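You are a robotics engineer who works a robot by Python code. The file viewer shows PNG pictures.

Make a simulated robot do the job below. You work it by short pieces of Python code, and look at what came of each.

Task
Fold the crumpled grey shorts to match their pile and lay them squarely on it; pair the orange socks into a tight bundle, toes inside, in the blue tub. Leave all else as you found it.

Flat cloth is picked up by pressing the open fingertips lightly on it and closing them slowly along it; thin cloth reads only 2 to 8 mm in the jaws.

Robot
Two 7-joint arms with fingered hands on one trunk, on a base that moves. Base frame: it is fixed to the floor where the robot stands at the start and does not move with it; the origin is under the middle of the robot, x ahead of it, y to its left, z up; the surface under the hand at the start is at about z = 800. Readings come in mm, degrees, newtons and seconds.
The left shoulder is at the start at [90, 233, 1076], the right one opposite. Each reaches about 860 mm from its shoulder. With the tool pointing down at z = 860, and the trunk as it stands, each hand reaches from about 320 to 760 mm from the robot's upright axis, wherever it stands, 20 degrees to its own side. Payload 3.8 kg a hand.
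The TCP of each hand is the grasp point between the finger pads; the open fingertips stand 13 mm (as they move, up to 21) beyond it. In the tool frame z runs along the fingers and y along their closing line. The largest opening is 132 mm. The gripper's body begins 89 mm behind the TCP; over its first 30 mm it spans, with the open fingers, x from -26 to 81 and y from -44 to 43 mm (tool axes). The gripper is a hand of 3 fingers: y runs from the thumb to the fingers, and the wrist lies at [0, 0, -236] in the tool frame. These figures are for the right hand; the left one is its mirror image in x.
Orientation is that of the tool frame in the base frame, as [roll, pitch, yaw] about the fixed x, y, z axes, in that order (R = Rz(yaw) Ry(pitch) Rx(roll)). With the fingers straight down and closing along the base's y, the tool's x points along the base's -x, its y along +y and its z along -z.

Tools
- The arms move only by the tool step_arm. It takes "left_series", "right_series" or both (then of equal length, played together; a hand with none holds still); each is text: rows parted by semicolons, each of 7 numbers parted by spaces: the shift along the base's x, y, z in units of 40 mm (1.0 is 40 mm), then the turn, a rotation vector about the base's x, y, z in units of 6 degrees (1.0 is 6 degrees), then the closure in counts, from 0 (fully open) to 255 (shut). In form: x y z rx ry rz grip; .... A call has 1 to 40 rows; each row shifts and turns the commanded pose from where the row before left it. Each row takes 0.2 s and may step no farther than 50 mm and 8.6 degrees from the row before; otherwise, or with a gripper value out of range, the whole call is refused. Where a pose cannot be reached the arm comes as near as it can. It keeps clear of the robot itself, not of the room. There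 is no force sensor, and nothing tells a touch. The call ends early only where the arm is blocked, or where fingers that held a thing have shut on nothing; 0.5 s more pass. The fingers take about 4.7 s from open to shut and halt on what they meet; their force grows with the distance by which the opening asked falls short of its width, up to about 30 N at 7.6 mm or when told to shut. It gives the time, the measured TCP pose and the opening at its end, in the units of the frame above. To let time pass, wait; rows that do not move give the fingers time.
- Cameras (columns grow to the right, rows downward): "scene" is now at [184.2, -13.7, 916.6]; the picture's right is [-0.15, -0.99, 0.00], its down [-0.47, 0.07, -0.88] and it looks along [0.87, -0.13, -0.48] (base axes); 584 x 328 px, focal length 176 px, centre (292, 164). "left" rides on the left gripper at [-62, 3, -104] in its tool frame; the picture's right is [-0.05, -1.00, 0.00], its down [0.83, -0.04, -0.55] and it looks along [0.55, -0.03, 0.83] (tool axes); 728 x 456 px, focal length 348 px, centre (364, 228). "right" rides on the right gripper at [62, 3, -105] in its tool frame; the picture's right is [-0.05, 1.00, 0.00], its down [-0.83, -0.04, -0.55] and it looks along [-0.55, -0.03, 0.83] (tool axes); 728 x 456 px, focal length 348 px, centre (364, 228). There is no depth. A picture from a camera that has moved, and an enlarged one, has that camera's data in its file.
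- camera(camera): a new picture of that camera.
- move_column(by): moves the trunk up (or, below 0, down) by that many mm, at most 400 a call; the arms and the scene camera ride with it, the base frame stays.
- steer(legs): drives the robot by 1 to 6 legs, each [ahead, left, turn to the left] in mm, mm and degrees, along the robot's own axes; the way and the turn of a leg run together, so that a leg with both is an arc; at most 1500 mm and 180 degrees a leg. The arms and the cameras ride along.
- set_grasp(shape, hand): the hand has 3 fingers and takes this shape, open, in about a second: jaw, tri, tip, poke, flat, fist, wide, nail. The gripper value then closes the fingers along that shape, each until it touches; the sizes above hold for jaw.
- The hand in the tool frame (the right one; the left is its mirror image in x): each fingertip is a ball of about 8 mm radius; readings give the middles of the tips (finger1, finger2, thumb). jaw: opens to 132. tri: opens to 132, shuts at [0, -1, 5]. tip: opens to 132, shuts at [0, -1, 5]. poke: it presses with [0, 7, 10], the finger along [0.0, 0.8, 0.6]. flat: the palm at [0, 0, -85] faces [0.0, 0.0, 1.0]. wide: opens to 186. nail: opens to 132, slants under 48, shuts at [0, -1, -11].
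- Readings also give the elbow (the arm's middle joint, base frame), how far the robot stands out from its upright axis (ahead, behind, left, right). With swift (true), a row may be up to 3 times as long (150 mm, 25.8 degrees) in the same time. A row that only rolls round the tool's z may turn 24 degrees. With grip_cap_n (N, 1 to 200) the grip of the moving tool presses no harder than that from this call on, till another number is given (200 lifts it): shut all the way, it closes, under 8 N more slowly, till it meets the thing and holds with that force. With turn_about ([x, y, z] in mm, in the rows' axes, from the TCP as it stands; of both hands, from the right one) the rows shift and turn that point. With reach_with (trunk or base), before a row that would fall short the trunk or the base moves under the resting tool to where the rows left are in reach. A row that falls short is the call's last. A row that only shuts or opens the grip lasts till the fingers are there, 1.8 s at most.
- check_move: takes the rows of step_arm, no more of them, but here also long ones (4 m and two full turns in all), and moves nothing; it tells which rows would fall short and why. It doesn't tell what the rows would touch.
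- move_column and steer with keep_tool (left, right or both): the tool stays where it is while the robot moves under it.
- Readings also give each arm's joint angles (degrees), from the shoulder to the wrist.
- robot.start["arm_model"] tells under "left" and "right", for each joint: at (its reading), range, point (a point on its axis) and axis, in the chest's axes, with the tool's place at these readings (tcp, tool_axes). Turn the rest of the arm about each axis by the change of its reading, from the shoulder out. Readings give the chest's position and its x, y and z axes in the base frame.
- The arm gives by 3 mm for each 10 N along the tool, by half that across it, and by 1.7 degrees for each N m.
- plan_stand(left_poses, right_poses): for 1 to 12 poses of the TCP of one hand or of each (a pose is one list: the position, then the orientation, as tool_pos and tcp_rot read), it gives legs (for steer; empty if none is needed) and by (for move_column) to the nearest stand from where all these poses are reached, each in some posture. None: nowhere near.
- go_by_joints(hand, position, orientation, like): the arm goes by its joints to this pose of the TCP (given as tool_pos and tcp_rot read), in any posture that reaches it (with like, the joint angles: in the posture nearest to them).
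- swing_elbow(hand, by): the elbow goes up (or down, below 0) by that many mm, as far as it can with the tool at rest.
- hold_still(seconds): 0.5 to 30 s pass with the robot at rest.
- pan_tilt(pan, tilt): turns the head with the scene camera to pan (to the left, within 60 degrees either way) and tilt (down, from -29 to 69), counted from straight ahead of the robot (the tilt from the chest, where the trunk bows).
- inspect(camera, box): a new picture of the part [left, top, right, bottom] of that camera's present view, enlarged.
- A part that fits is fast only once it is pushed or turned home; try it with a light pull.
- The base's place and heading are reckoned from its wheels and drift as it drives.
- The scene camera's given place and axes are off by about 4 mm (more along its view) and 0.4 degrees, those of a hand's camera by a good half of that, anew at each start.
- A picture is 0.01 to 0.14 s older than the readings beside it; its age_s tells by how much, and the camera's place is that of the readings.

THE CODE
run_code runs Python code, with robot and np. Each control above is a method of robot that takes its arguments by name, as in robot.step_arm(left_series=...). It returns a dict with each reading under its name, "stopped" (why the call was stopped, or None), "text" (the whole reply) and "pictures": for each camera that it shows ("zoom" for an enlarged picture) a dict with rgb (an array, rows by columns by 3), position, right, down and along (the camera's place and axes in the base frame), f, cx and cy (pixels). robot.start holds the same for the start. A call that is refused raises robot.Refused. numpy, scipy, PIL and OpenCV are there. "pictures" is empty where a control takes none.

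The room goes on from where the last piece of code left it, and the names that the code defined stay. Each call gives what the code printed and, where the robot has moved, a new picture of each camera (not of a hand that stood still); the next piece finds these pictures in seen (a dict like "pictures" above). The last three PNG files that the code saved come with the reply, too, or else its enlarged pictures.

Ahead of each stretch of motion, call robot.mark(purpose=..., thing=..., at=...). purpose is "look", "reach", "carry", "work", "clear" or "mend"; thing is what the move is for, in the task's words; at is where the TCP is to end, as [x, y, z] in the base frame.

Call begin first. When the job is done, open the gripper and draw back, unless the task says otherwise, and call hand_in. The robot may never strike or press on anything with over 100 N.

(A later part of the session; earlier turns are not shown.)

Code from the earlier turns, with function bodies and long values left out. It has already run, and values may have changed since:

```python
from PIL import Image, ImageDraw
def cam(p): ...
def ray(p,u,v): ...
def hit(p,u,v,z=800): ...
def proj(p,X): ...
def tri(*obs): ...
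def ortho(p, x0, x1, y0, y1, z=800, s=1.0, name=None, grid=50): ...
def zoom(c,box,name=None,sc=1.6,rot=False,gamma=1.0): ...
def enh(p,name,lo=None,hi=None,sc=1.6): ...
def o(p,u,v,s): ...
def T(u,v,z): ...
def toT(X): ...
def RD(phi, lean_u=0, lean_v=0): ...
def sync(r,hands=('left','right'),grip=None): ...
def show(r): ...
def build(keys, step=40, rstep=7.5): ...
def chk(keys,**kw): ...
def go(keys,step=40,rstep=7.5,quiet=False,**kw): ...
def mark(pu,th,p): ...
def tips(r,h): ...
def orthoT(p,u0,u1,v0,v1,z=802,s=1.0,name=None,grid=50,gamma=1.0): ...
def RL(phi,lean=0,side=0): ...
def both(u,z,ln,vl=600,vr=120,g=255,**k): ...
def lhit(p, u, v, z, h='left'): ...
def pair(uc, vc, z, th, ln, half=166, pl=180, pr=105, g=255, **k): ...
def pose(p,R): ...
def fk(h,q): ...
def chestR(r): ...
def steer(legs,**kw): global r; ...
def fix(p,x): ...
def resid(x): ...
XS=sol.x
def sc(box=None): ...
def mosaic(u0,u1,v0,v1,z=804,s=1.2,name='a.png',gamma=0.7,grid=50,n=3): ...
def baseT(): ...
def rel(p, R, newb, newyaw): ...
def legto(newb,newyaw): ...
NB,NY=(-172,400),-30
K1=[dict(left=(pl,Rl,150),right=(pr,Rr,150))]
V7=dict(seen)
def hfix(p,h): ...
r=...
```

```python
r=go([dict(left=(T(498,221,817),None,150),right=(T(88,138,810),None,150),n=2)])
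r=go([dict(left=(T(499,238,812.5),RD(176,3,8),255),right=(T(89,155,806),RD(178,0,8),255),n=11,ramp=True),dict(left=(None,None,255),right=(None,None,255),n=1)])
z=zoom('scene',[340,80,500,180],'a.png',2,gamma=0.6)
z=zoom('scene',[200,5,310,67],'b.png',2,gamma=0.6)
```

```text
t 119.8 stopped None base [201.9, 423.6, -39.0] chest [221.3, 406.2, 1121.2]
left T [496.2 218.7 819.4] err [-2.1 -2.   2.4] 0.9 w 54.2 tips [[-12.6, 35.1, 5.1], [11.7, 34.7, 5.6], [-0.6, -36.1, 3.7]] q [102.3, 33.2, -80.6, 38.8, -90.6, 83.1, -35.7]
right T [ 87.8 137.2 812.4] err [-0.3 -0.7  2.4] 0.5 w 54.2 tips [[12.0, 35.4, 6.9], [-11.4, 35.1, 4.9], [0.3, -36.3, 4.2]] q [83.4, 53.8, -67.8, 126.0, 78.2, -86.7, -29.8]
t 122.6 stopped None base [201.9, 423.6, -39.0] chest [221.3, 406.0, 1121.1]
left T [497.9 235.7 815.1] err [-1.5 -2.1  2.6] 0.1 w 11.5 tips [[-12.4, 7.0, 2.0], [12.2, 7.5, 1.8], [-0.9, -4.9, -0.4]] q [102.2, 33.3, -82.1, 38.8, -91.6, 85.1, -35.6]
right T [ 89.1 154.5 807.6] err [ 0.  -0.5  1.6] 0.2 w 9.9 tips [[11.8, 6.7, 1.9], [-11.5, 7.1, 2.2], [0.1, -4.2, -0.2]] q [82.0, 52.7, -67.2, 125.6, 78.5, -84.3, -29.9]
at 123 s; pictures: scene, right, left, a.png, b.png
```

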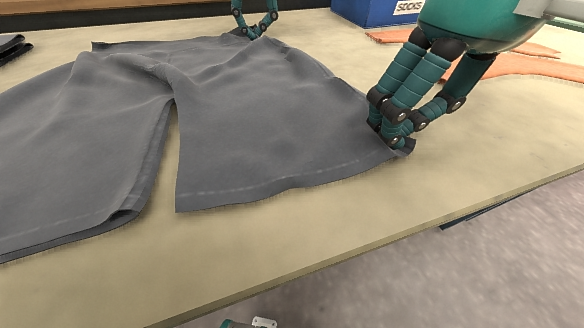

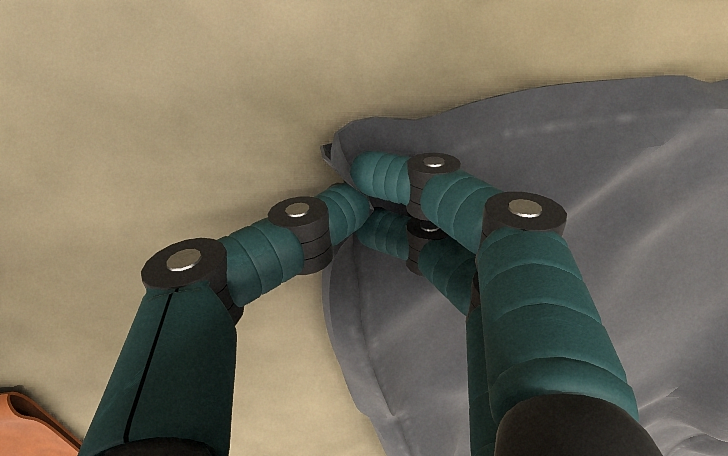

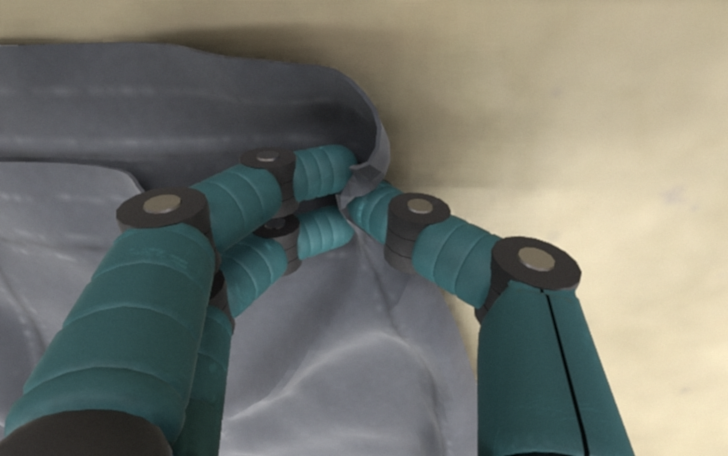

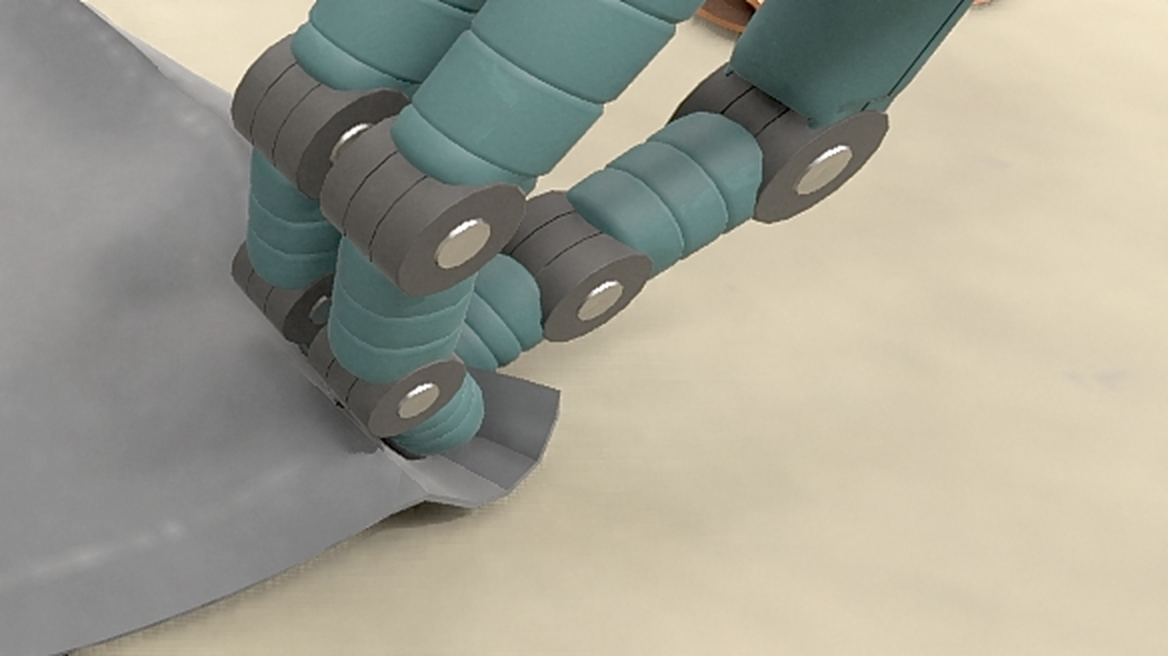

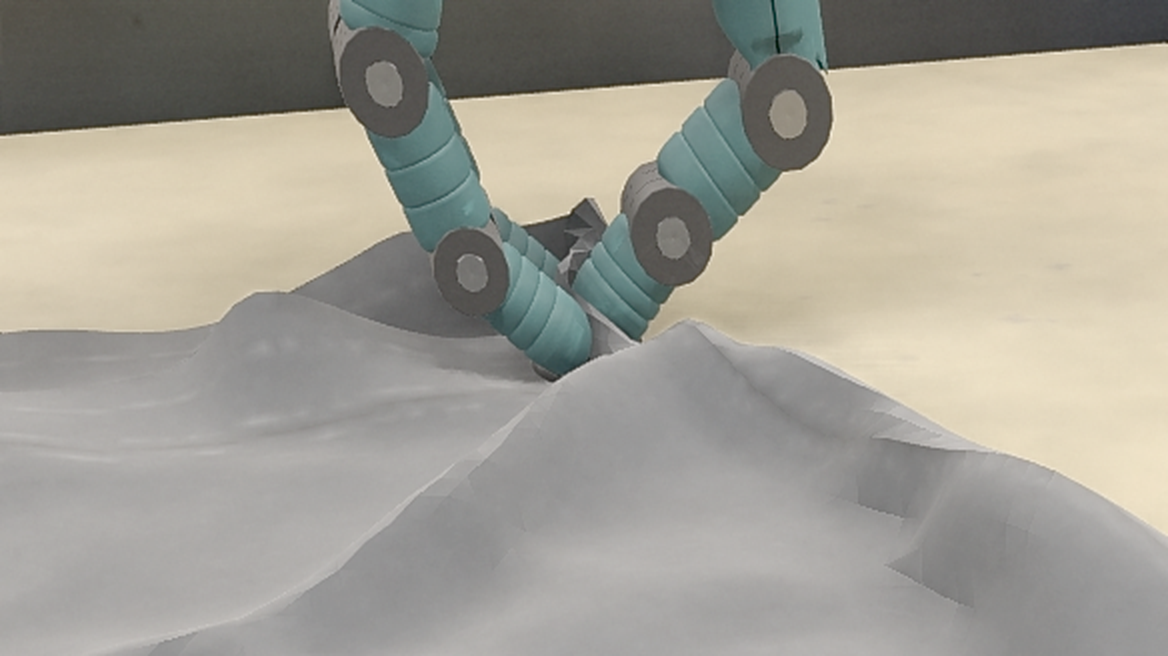

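```python
VC=415
def arc(a):
    s,c=np.sin(np.radians(a)),np.cos(np.radians(a))
    f=a/180
    L=T(499,VC-178*c,815+165*s+12*f);Rr=T(89,VC-2-262*c,808+258*s+14*f)
    lu=3+(22*min(1,a/70) if a<=115 else 22-10*(a-115)/65)
    return (L,RD(176+8*f,lu,8+(-16*min(1,a/70) if a<=115 else -16+22*(a-115)/65)),255),(Rr,RD(178+4*f,0,8+6*f),255)
def key(a,**k):
    l,rr=arc(a);return dict(left=l,right=rr,**k)
def relkey(k,nb,ny):
    o_=dict(k)
    for h in('left','right'):
        if h in k: o_[h]=(*rel(k[h][0],k[h][1],nb,ny),k[h][2])
    return o_
b0,y0=baseT();B2=(-200,765)
KA=[key(a) for a in (8,20,32,44,56,68,76)]
KB=[key(a) for a in (116,128,140,152,164,174,180)]
chk(KA+[relkey(key(110),(b0[0],b0[1]+140),y0),relkey(key(110),B2,y0)]+[relkey(k,B2,y0) for k in KB],step=49,rstep=8.5)
for a in (0,76,90,110,180):print(a,[toT(x[0]).round() for x in arc(a)])
```

```text
29 rows: every row is in reach
left fingertips at the last pose, as now bent (base frame): [[881.0, 160.0, 828.0], [858.0, 163.0, 821.0], [868.0, 149.0, 823.0]]
right fingertips at the last pose, as now bent (base frame): [[465.0, 302.0, 819.0], [489.0, 300.0, 820.0], [475.0, 290.0, 820.0]]
0 [array([499., 237., 815.]), array([ 89., 151., 808.])]
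76 [array([499., 372., 980.]), array([  89.,  350., 1064.])]
90 [array([499., 415., 986.]), array([  89.,  413., 1073.])]
110 [array([499., 476., 977.]), array([  89.,  503., 1059.])]
180 [array([499., 593., 827.]), array([ 89., 675., 822.])]
at 123 s; pictures: scene
```

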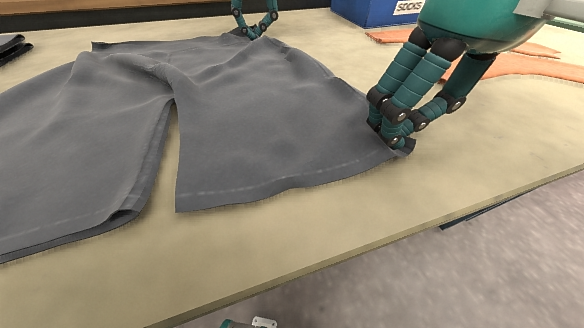

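```python
mark('work','grey shorts',arc(76)[1][0])
r=go(KA,step=28)
```

```text
t 125.9 stopped None base [201.9, 423.7, -39.0] chest [222.5, 405.7, 1121.0]
left T [497.5 371.5 978.1] err [-1.5 -0.2 -2.1] 0.6 w 6.6 tips [[-12.4, 7.6, 3.2], [12.0, 7.4, 3.5], [-0.3, -6.1, 1.2]] q [104.7, 82.0, -75.3, 104.4, -101.5, 75.9, -8.9]
right T [  89.   350.1 1062.1] err [ 0.   0.5 -2.1] 0.2 w 7.4 tips [[11.8, 6.7, 1.9], [-11.7, 6.4, 1.9], [-0.2, -2.9, -0.8]] q [121.1, 27.0, -53.4, 114.6, 110.7, -94.3, -1.8]
at 126 s; pictures: scene, right, left
```

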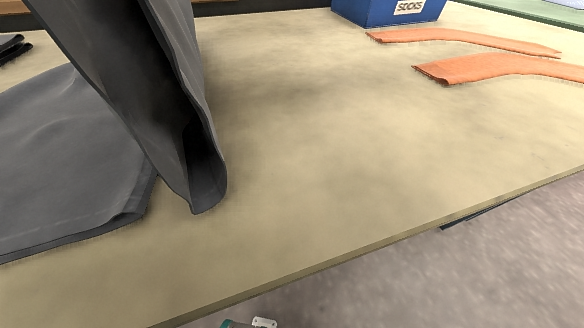

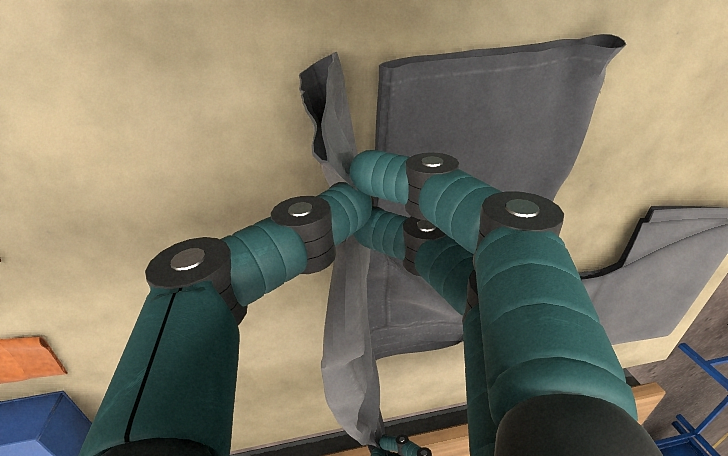

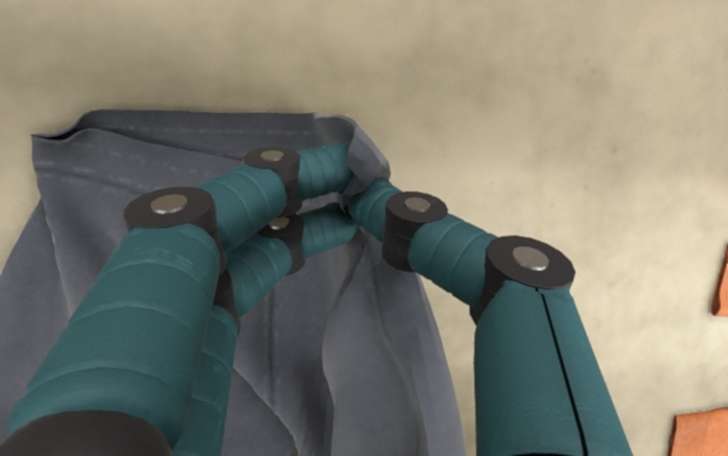

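```python
b,y=baseT()
mark('work','grey shorts',T(89,465,1062))
r=steer([legto((b[0],b[1]+112),y)])
b,y=baseT()
r=steer([legto(B2,y)],keep_tool='both')
```

```text
t 128.0 stopped None base [221.2, 532.0, -39.0] chest [238.9, 517.1, 1121.0]
left T [499.  483.3 977.7] err [0. 0. 0.] 0.0 w 6.4 tips [[-12.4, 7.6, 3.2], [12.0, 7.4, 3.5], [-0.3, -6.1, 1.2]] q [104.7, 81.9, -75.4, 104.2, -101.5, 76.0, -8.9]
right T [  89.5  462.2 1062.2] err [0. 0. 0.] 0.0 w 7.4 tips [[11.8, 6.7, 1.9], [-11.7, 6.4, 1.9], [-0.2, -2.9, -0.8]] q [121.0, 27.1, -53.3, 114.7, 110.6, -94.2, -1.8]
base T [-169.  513.    0.] -30.9
t 134.2 stopped None base [224.8, 785.3, -39.1] chest [242.5, 767.8, 1121.8]
left T [497.5 478.9 977.6] err [0. 0. 0.] 0.0 w 6.4 tips [[-12.4, 7.6, 3.2], [12.0, 7.4, 3.5], [-0.3, -6.1, 1.2]] q [114.3, 32.6, -76.5, 45.1, -104.8, 77.6, -19.5]
right T [  88.6  458.2 1062. ] err [0. 0. 0.] 0.0 w 7.4 tips [[11.8, 6.7, 1.9], [-11.7, 6.4, 1.9], [-0.2, -2.9, -0.8]] q [102.2, 58.5, -43.7, 109.9, 111.6, -107.1, -39.8]
base T [-201.  765.    0.] -31.0
at 134 s; pictures: scene, right, left
```

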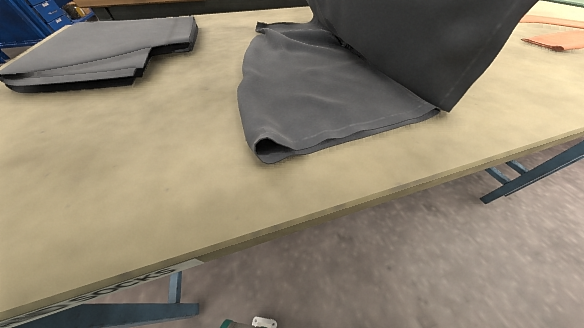

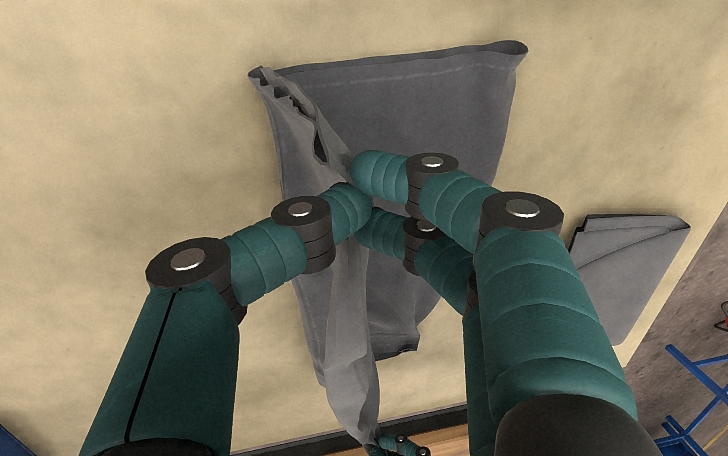

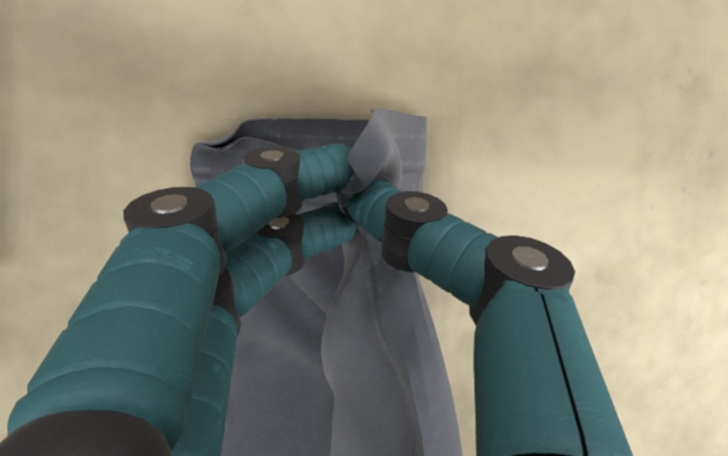

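```python
p=sc([0,240,220,328])
Image.fromarray(p['rgb'].astype(np.uint8)).resize((1168,656),Image.LANCZOS).save('b.png')
mosaic(-40,660,300,1100,s=1.3,name='a.png')
orthoT(hfix(seen['left'],'left'),400,620,380,700,z=810,s=3,name='c.png',gamma=0.7,grid=25)
```

```text
at 135 s; pictures: b.png, a.png, c.png
```

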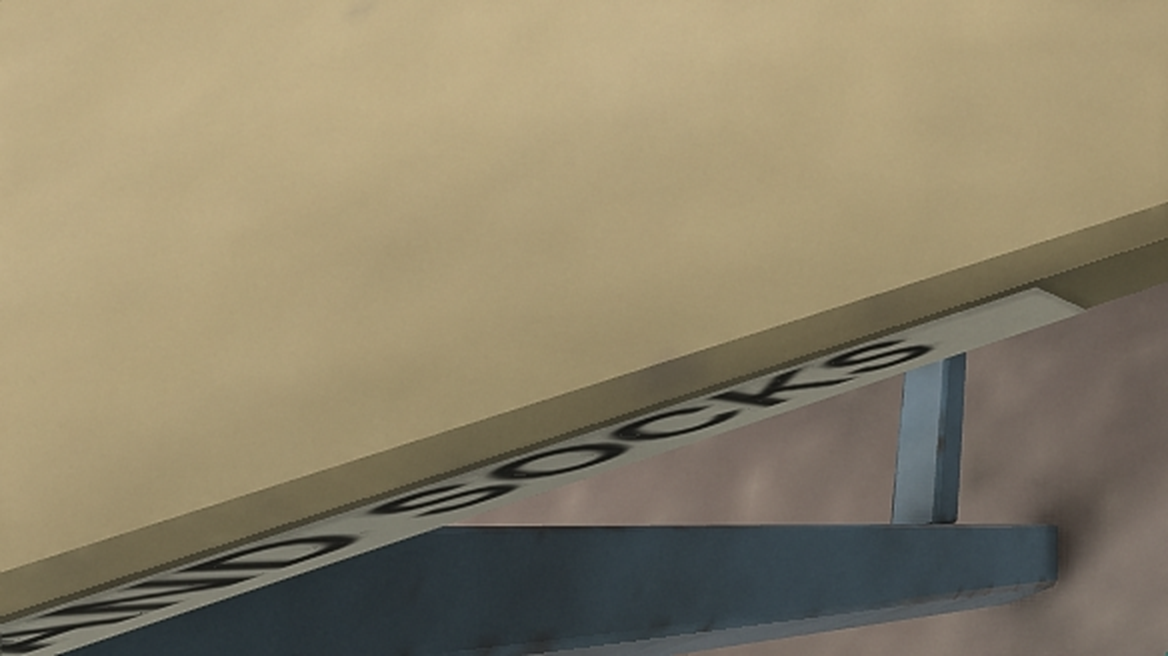

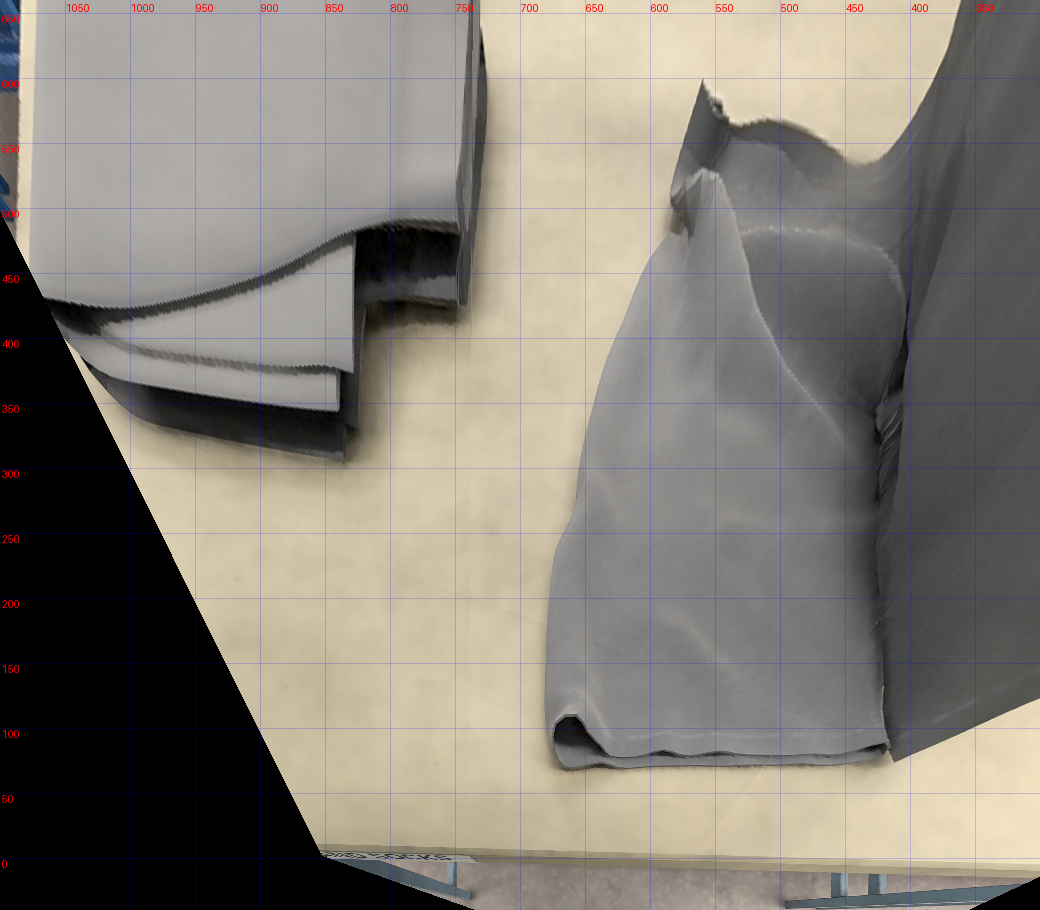

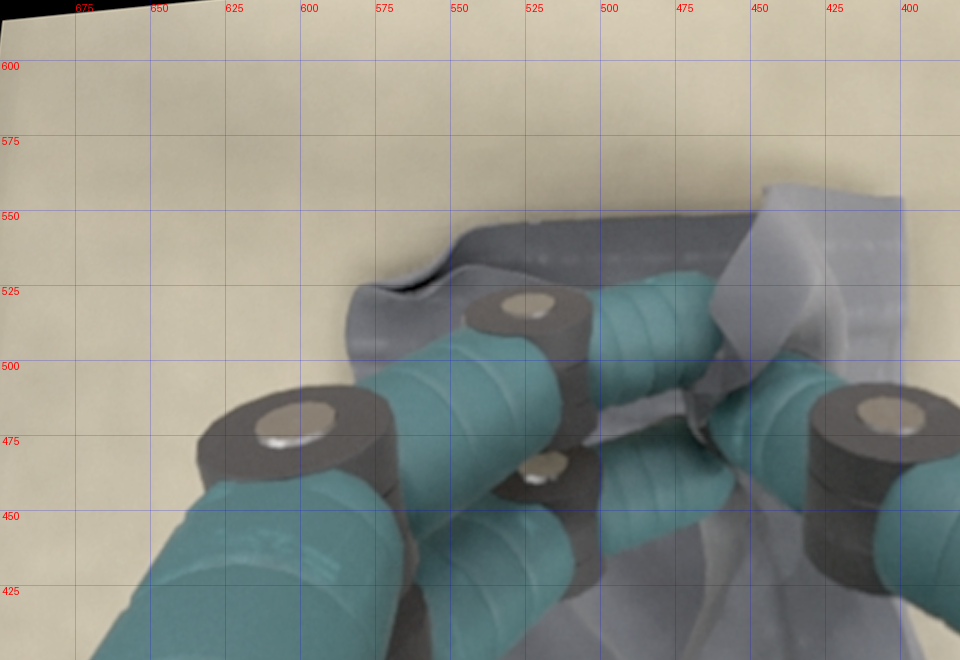

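```python
def arc2(a):
    s,c=np.sin(np.radians(a)),np.cos(np.radians(a));f=(a-100)/80
    L=T(499,404-172*c,815+165*s+18*f);Rr=T(90,404-264*c,808+258*s+22*f)
    return dict(left=(L,RD(180,25-12*f,-8-22*f),255),right=(Rr,RD(180,0,10-28*f),255))
K=[dict(left=(T(498,492,970),RD(180,24,-10),255),right=(T(89,505,1052),RD(180,0,8),255))]+[arc2(a) for a in (126,138,150,162,172,180)]
chk(K,step=26)
mark('work','grey shorts',K[-1]['right'][0])
r=go(K,step=26)
mosaic(-40,660,300,1100,s=1.3,name='a.png')
```

```text
16 rows: every row is in reach
left fingertips at the last pose, as now bent (base frame): [[904.0, 504.0, 829.0], [881.0, 504.0, 824.0], [890.0, 494.0, 835.0]]
right fingertips at the last pose, as now bent (base frame): [[488.0, 657.0, 826.0], [512.0, 652.0, 826.0], [499.0, 646.0, 832.0]]
t 138.5 stopped None base [224.9, 785.3, -39.1] chest [241.9, 768.0, 1122.7]
left T [499.6 576.2 833.4] err [0.6 0.2 0.4] 0.4 w 6.2 tips [[-12.4, 7.6, 3.2], [12.0, 7.4, 3.5], [-0.3, -6.1, 1.2]] q [86.1, 57.2, -67.1, 73.5, -97.0, 49.5, -20.3]
right T [ 90.2 667.9 829.8] err [ 0.2 -0.2 -0.2] 0.2 w 7.2 tips [[12.2, 7.0, 3.6], [-11.7, 6.4, 1.9], [-0.2, -2.9, -0.8]] q [112.3, 10.7, -87.0, 106.0, 84.3, -95.8, -1.8]
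at 139 s; pictures: scene, right, left, a.png
```

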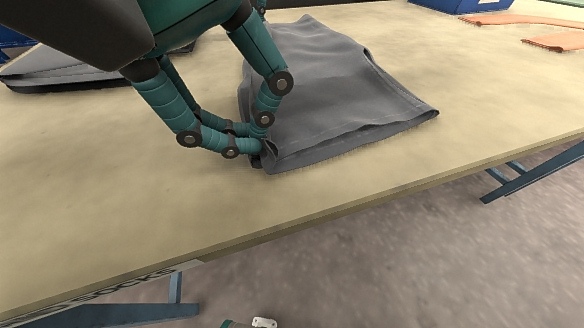

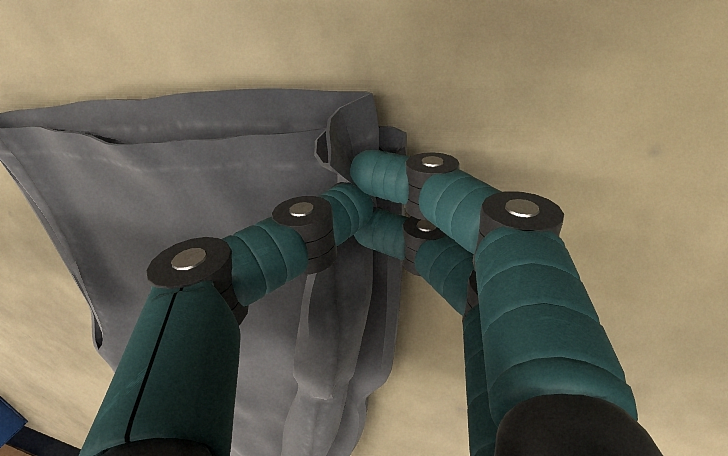

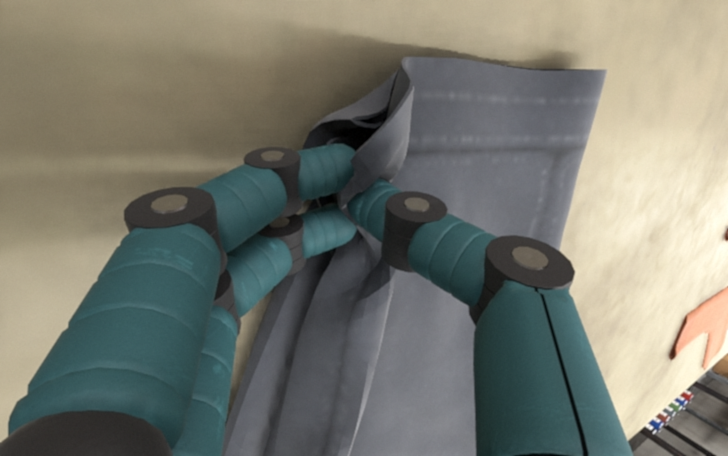

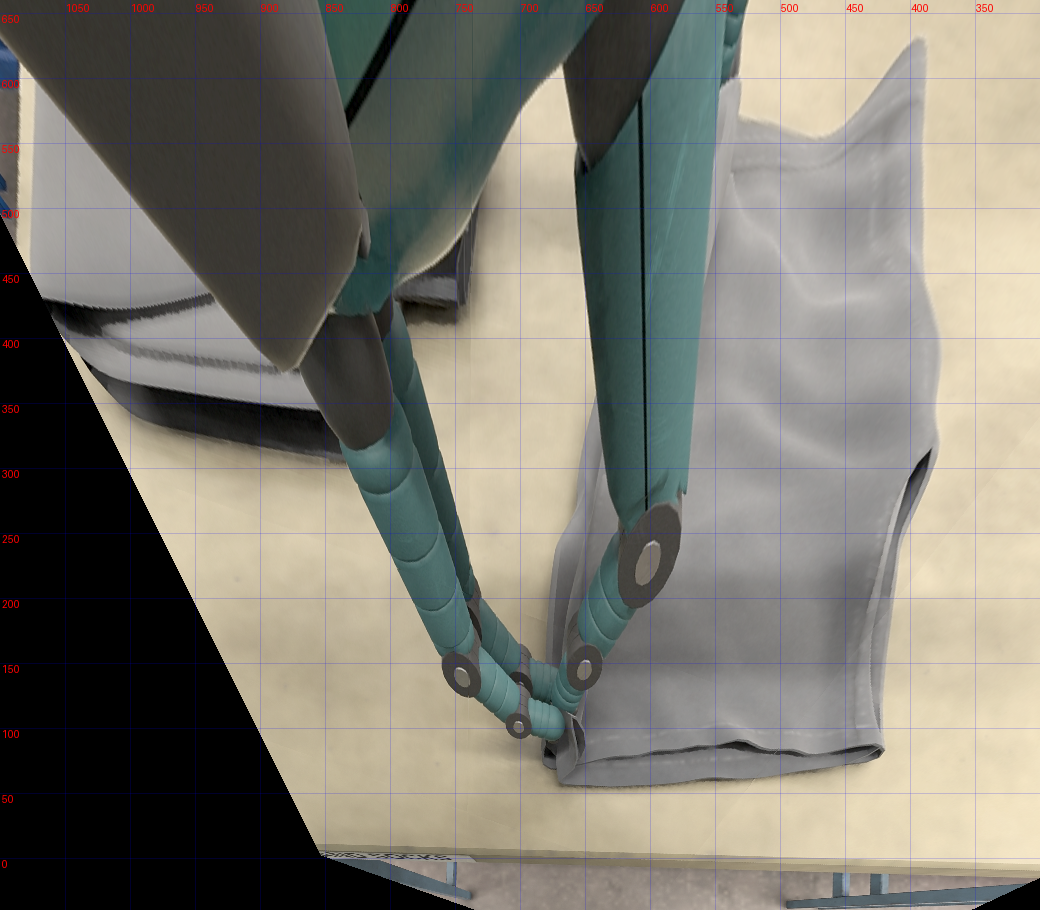

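```python
z=zoom('right',[200,70,560,456],'a.png',1.6,gamma=0.6)
z=zoom('left',[150,40,560,456],'b.png',1.6,gamma=0.6)
z=zoom('scene',[210,90,370,185],'c.png',2,gamma=0.6)
```

```text
at 139 s; pictures: a.png, b.png, c.png
```

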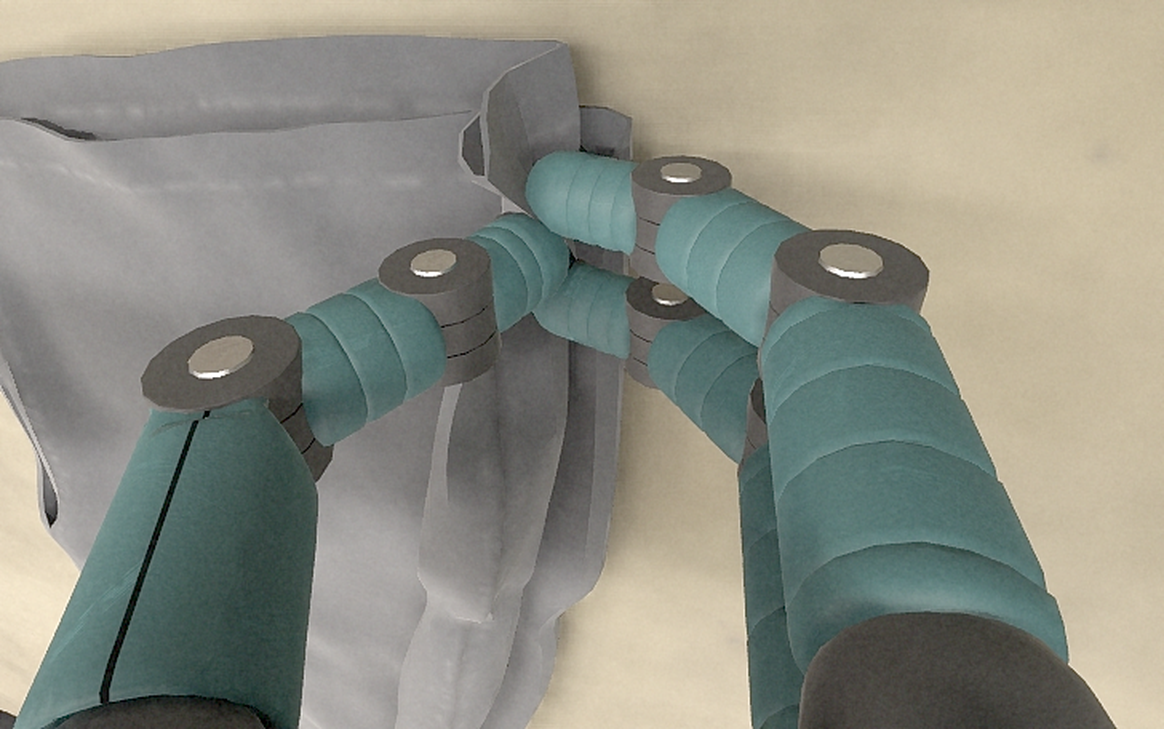

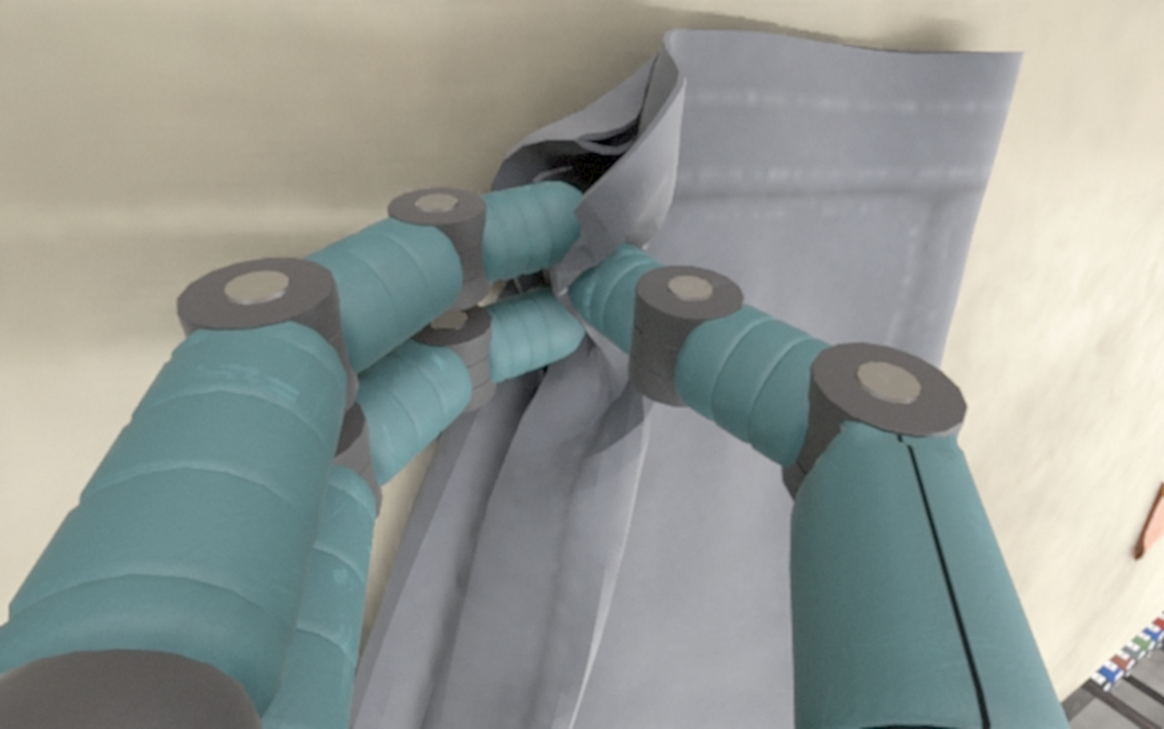

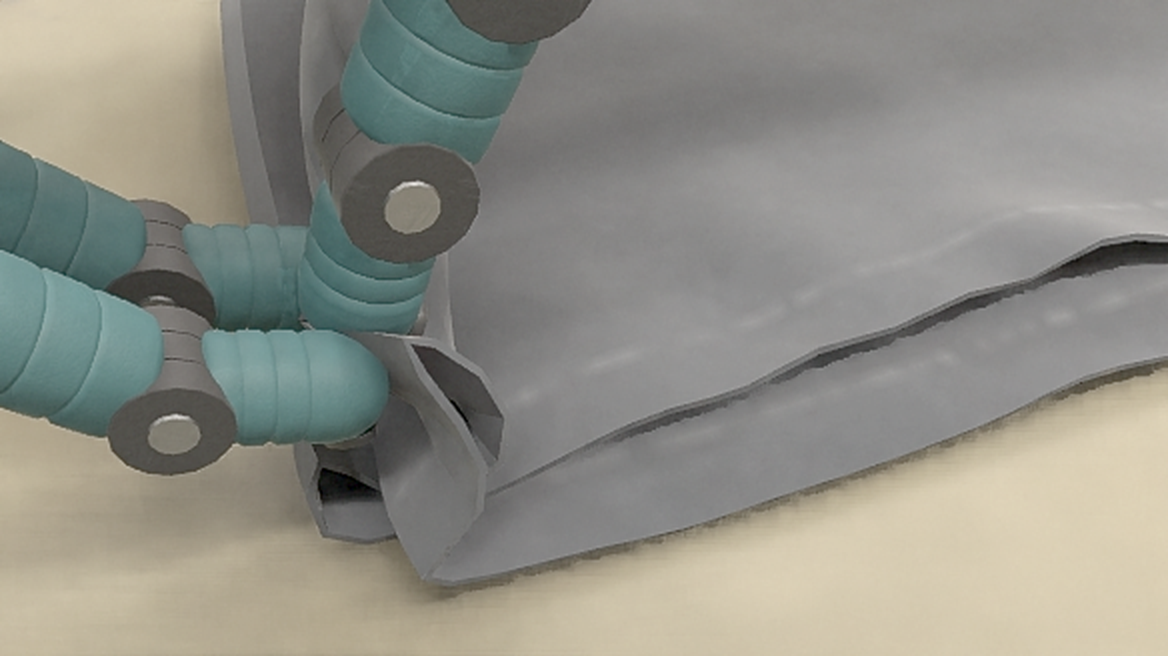

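```python
mark('work','grey shorts',T(93,694,828))
K=[dict(left=(T(499,588,842),RD(180,12,-34),255),right=(T(92,684,840),RD(180,0,-26),255),n=3),dict(left=(T(499,597,833),RD(180,10,-36),255),right=(T(94,696,828),RD(180,0,-32),255),n=3)]
r=go(K)
z=zoom('scene',[200,90,360,185],'c.png',2,gamma=0.6)
```

```text
t 140.7 stopped None base [224.8, 785.4, -39.1] chest [242.4, 767.8, 1121.6]
left T [499.  597.7 832.8] err [ 0.1  0.7 -0.2] 0.2 w 6.2 tips [[-12.4, 7.6, 3.2], [12.0, 7.4, 3.5], [-0.3, -6.1, 1.2]] q [80.7, 61.3, -62.3, 74.9, -87.9, 45.7, -29.6]
right T [ 93.1 697.  827.7] err [-0.7  1.1 -0.3] 0.1 w 7.0 tips [[12.2, 7.0, 3.6], [-11.7, 6.4, 1.9], [0.1, -1.8, -1.4]] q [121.9, -4.6, -94.1, 91.5, 92.3, -99.3, -0.5]
at 141 s; pictures: scene, right, left, c.png
```

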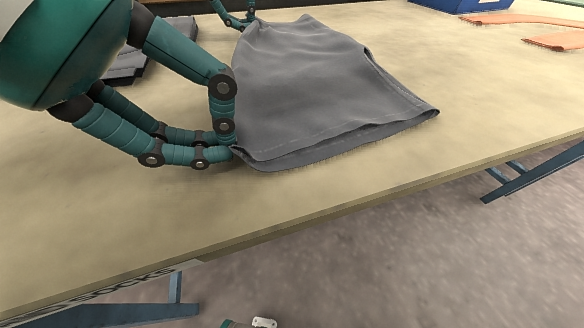

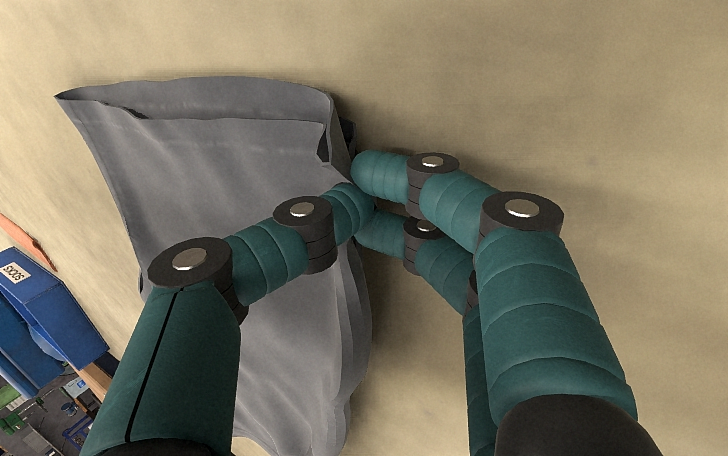

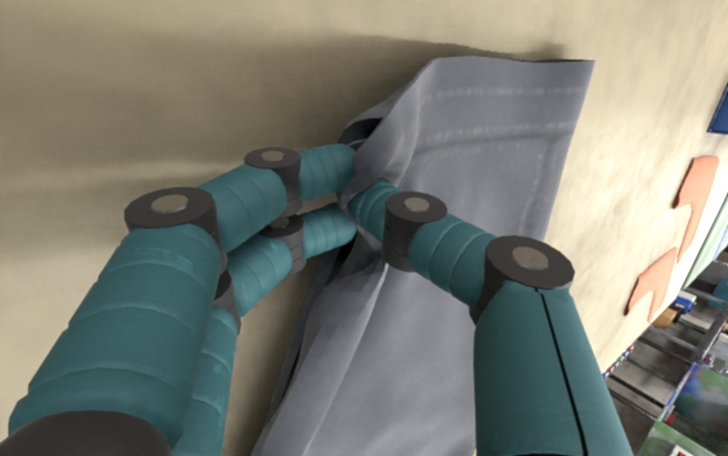

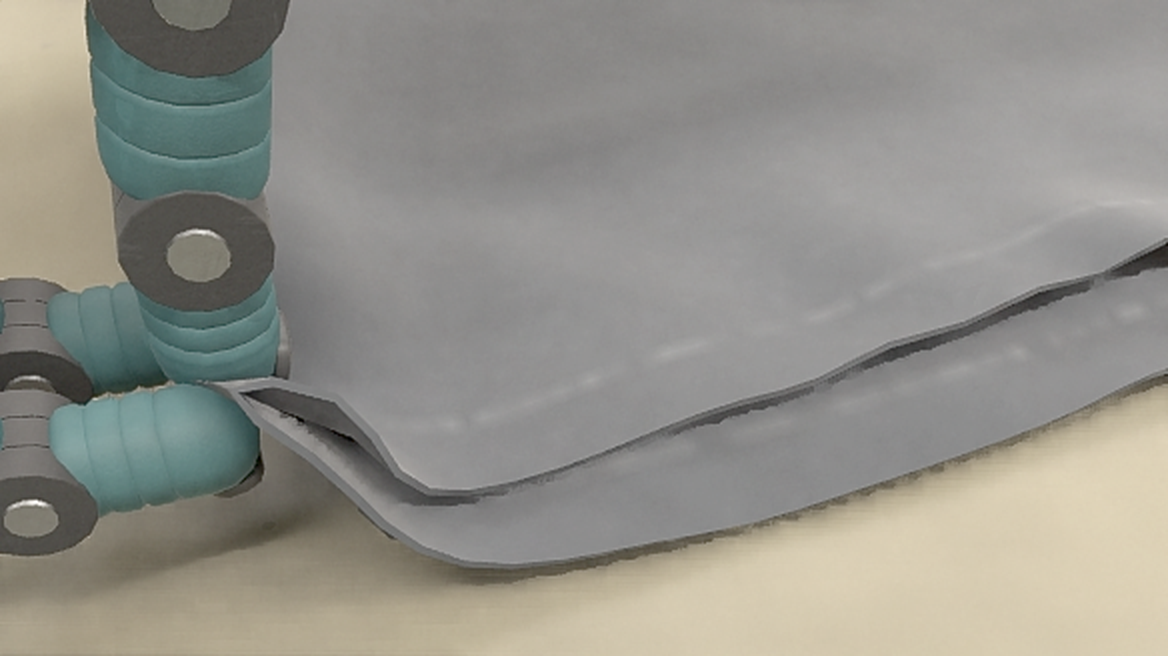

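```python
mark('clear','grey shorts',T(100,740,900))
K=[dict(left=(T(499,603,832),RD(180,10,-32),210),right=(T(94,702,827),RD(180,0,-29),210),n=4,ramp=True),dict(left=(None,None,205),right=(None,None,205),n=2),
   dict(left=(T(499,632,834),RD(180,10,-25),200),right=(T(94,732,829),RD(180,0,-22),200),n=3),dict(left=(T(490,640,925),RD(180,10,-10),170),right=(T(130,720,925),RD(180,0,-5),170),step=32)]
r=go(K)
mosaic(-40,660,300,1100,s=1.3,name='a.png')
z=zoom('scene',[200,0,460,185],'c.png',2,gamma=0.6)
```

```text
t 144.3 stopped None base [224.9, 785.4, -39.1] chest [242.3, 767.7, 1122.0]
left T [490.  640.9 924.8] err [ 0.1  0.9 -0.2] 0.2 w 43.0 tips [[-11.2, 29.7, 6.0], [11.7, 29.6, 5.9], [0.2, -31.0, 4.1]] q [100.0, 61.0, -69.7, 74.1, -93.0, 78.4, -22.2]
right T [130.1 720.  924.9] err [ 0.1  0.  -0.1] 0.2 w 43.4 tips [[12.3, 30.3, 5.0], [-11.7, 30.8, 5.7], [0.6, -31.3, 3.4]] q [121.0, 13.2, -76.1, 98.7, 96.5, -91.0, -10.0]
at 144 s; pictures: scene, right, left, a.png, c.png
```

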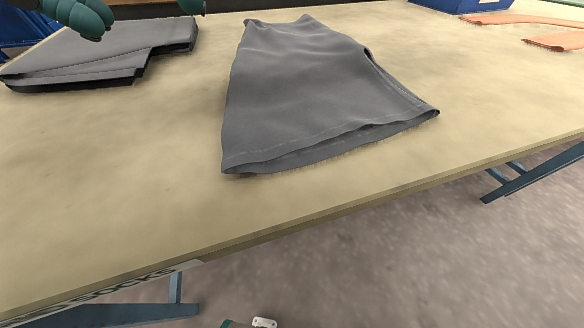

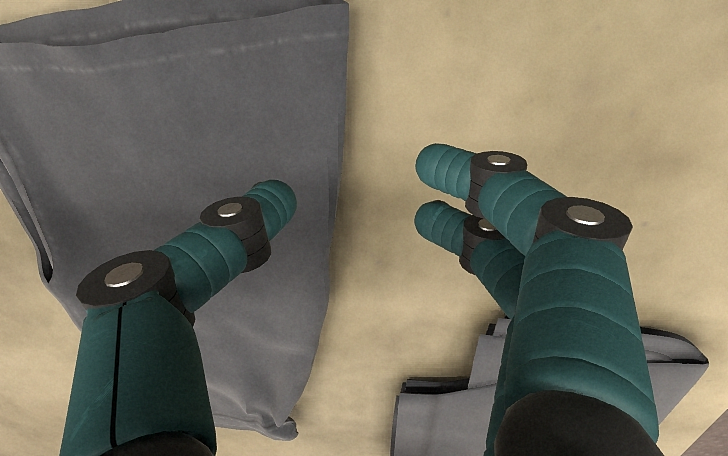

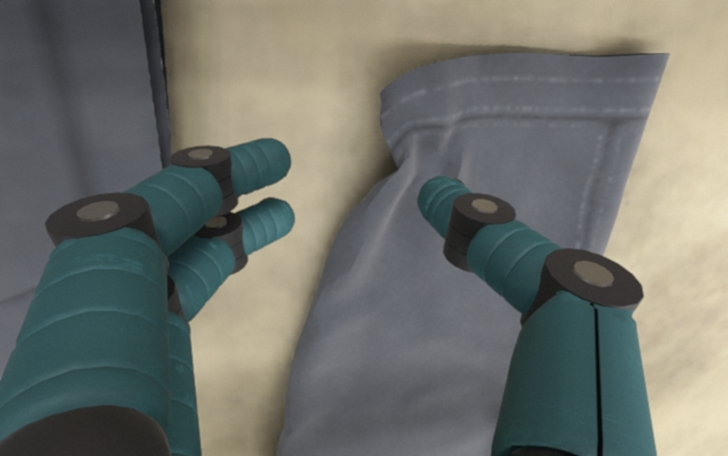

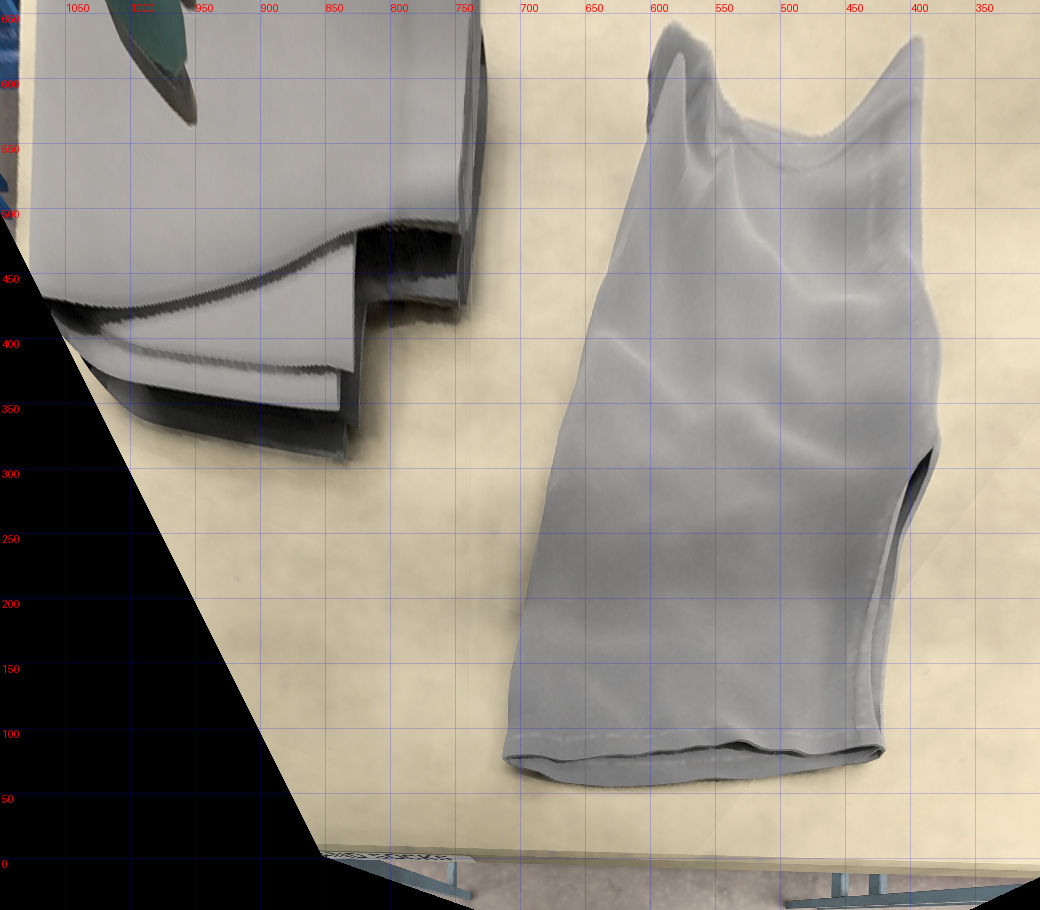

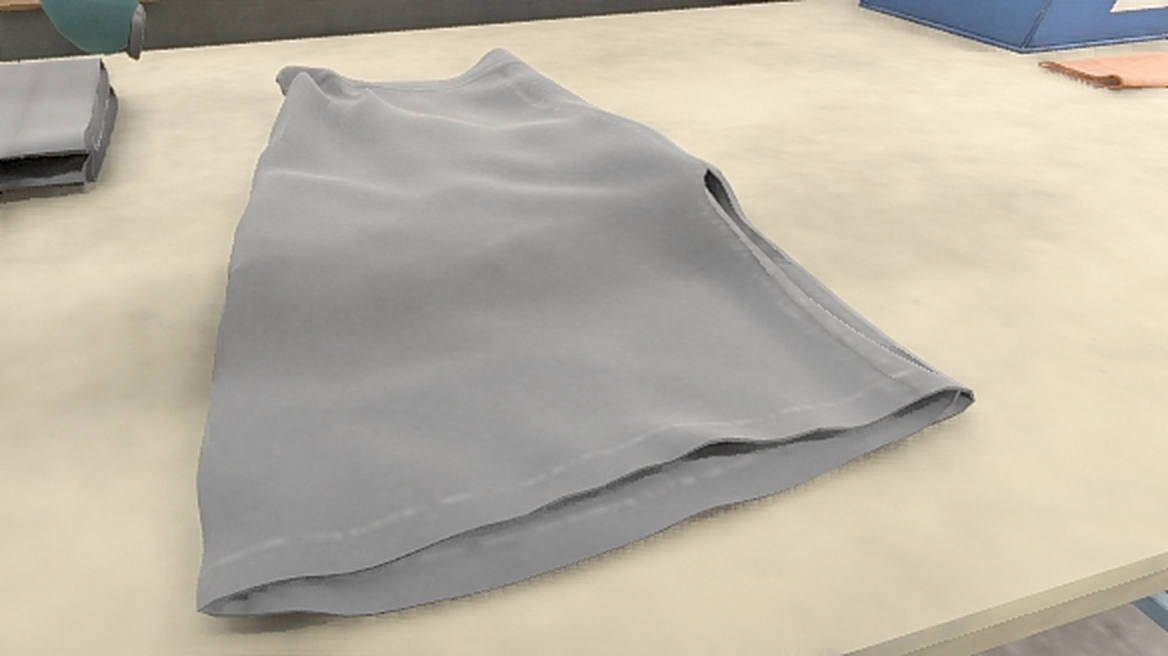

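```python
V8=dict(seen)
orthoT(hfix(V8['left'],'left'),380,600,370,800,z=822,s=2.6,name='a.png',gamma=0.7,grid=25)
zl=zoom('left',[340,30,700,256],'b.png',1.6,gamma=0.6)
zs=sc([225,5,325,61]);Image.fromarray(zs['rgb'].astype(np.uint8)).resize((1168,656),Image.LANCZOS).save('c.png')
print(toT(tri((hfix(V8['left'],'left'),668,53),(fix(V8['scene'],XS),306,14))[0]))
```

```text
[554.39579425 422.53035787 822.1       ]
at 144 s; pictures: a.png, b.png, c.png
```

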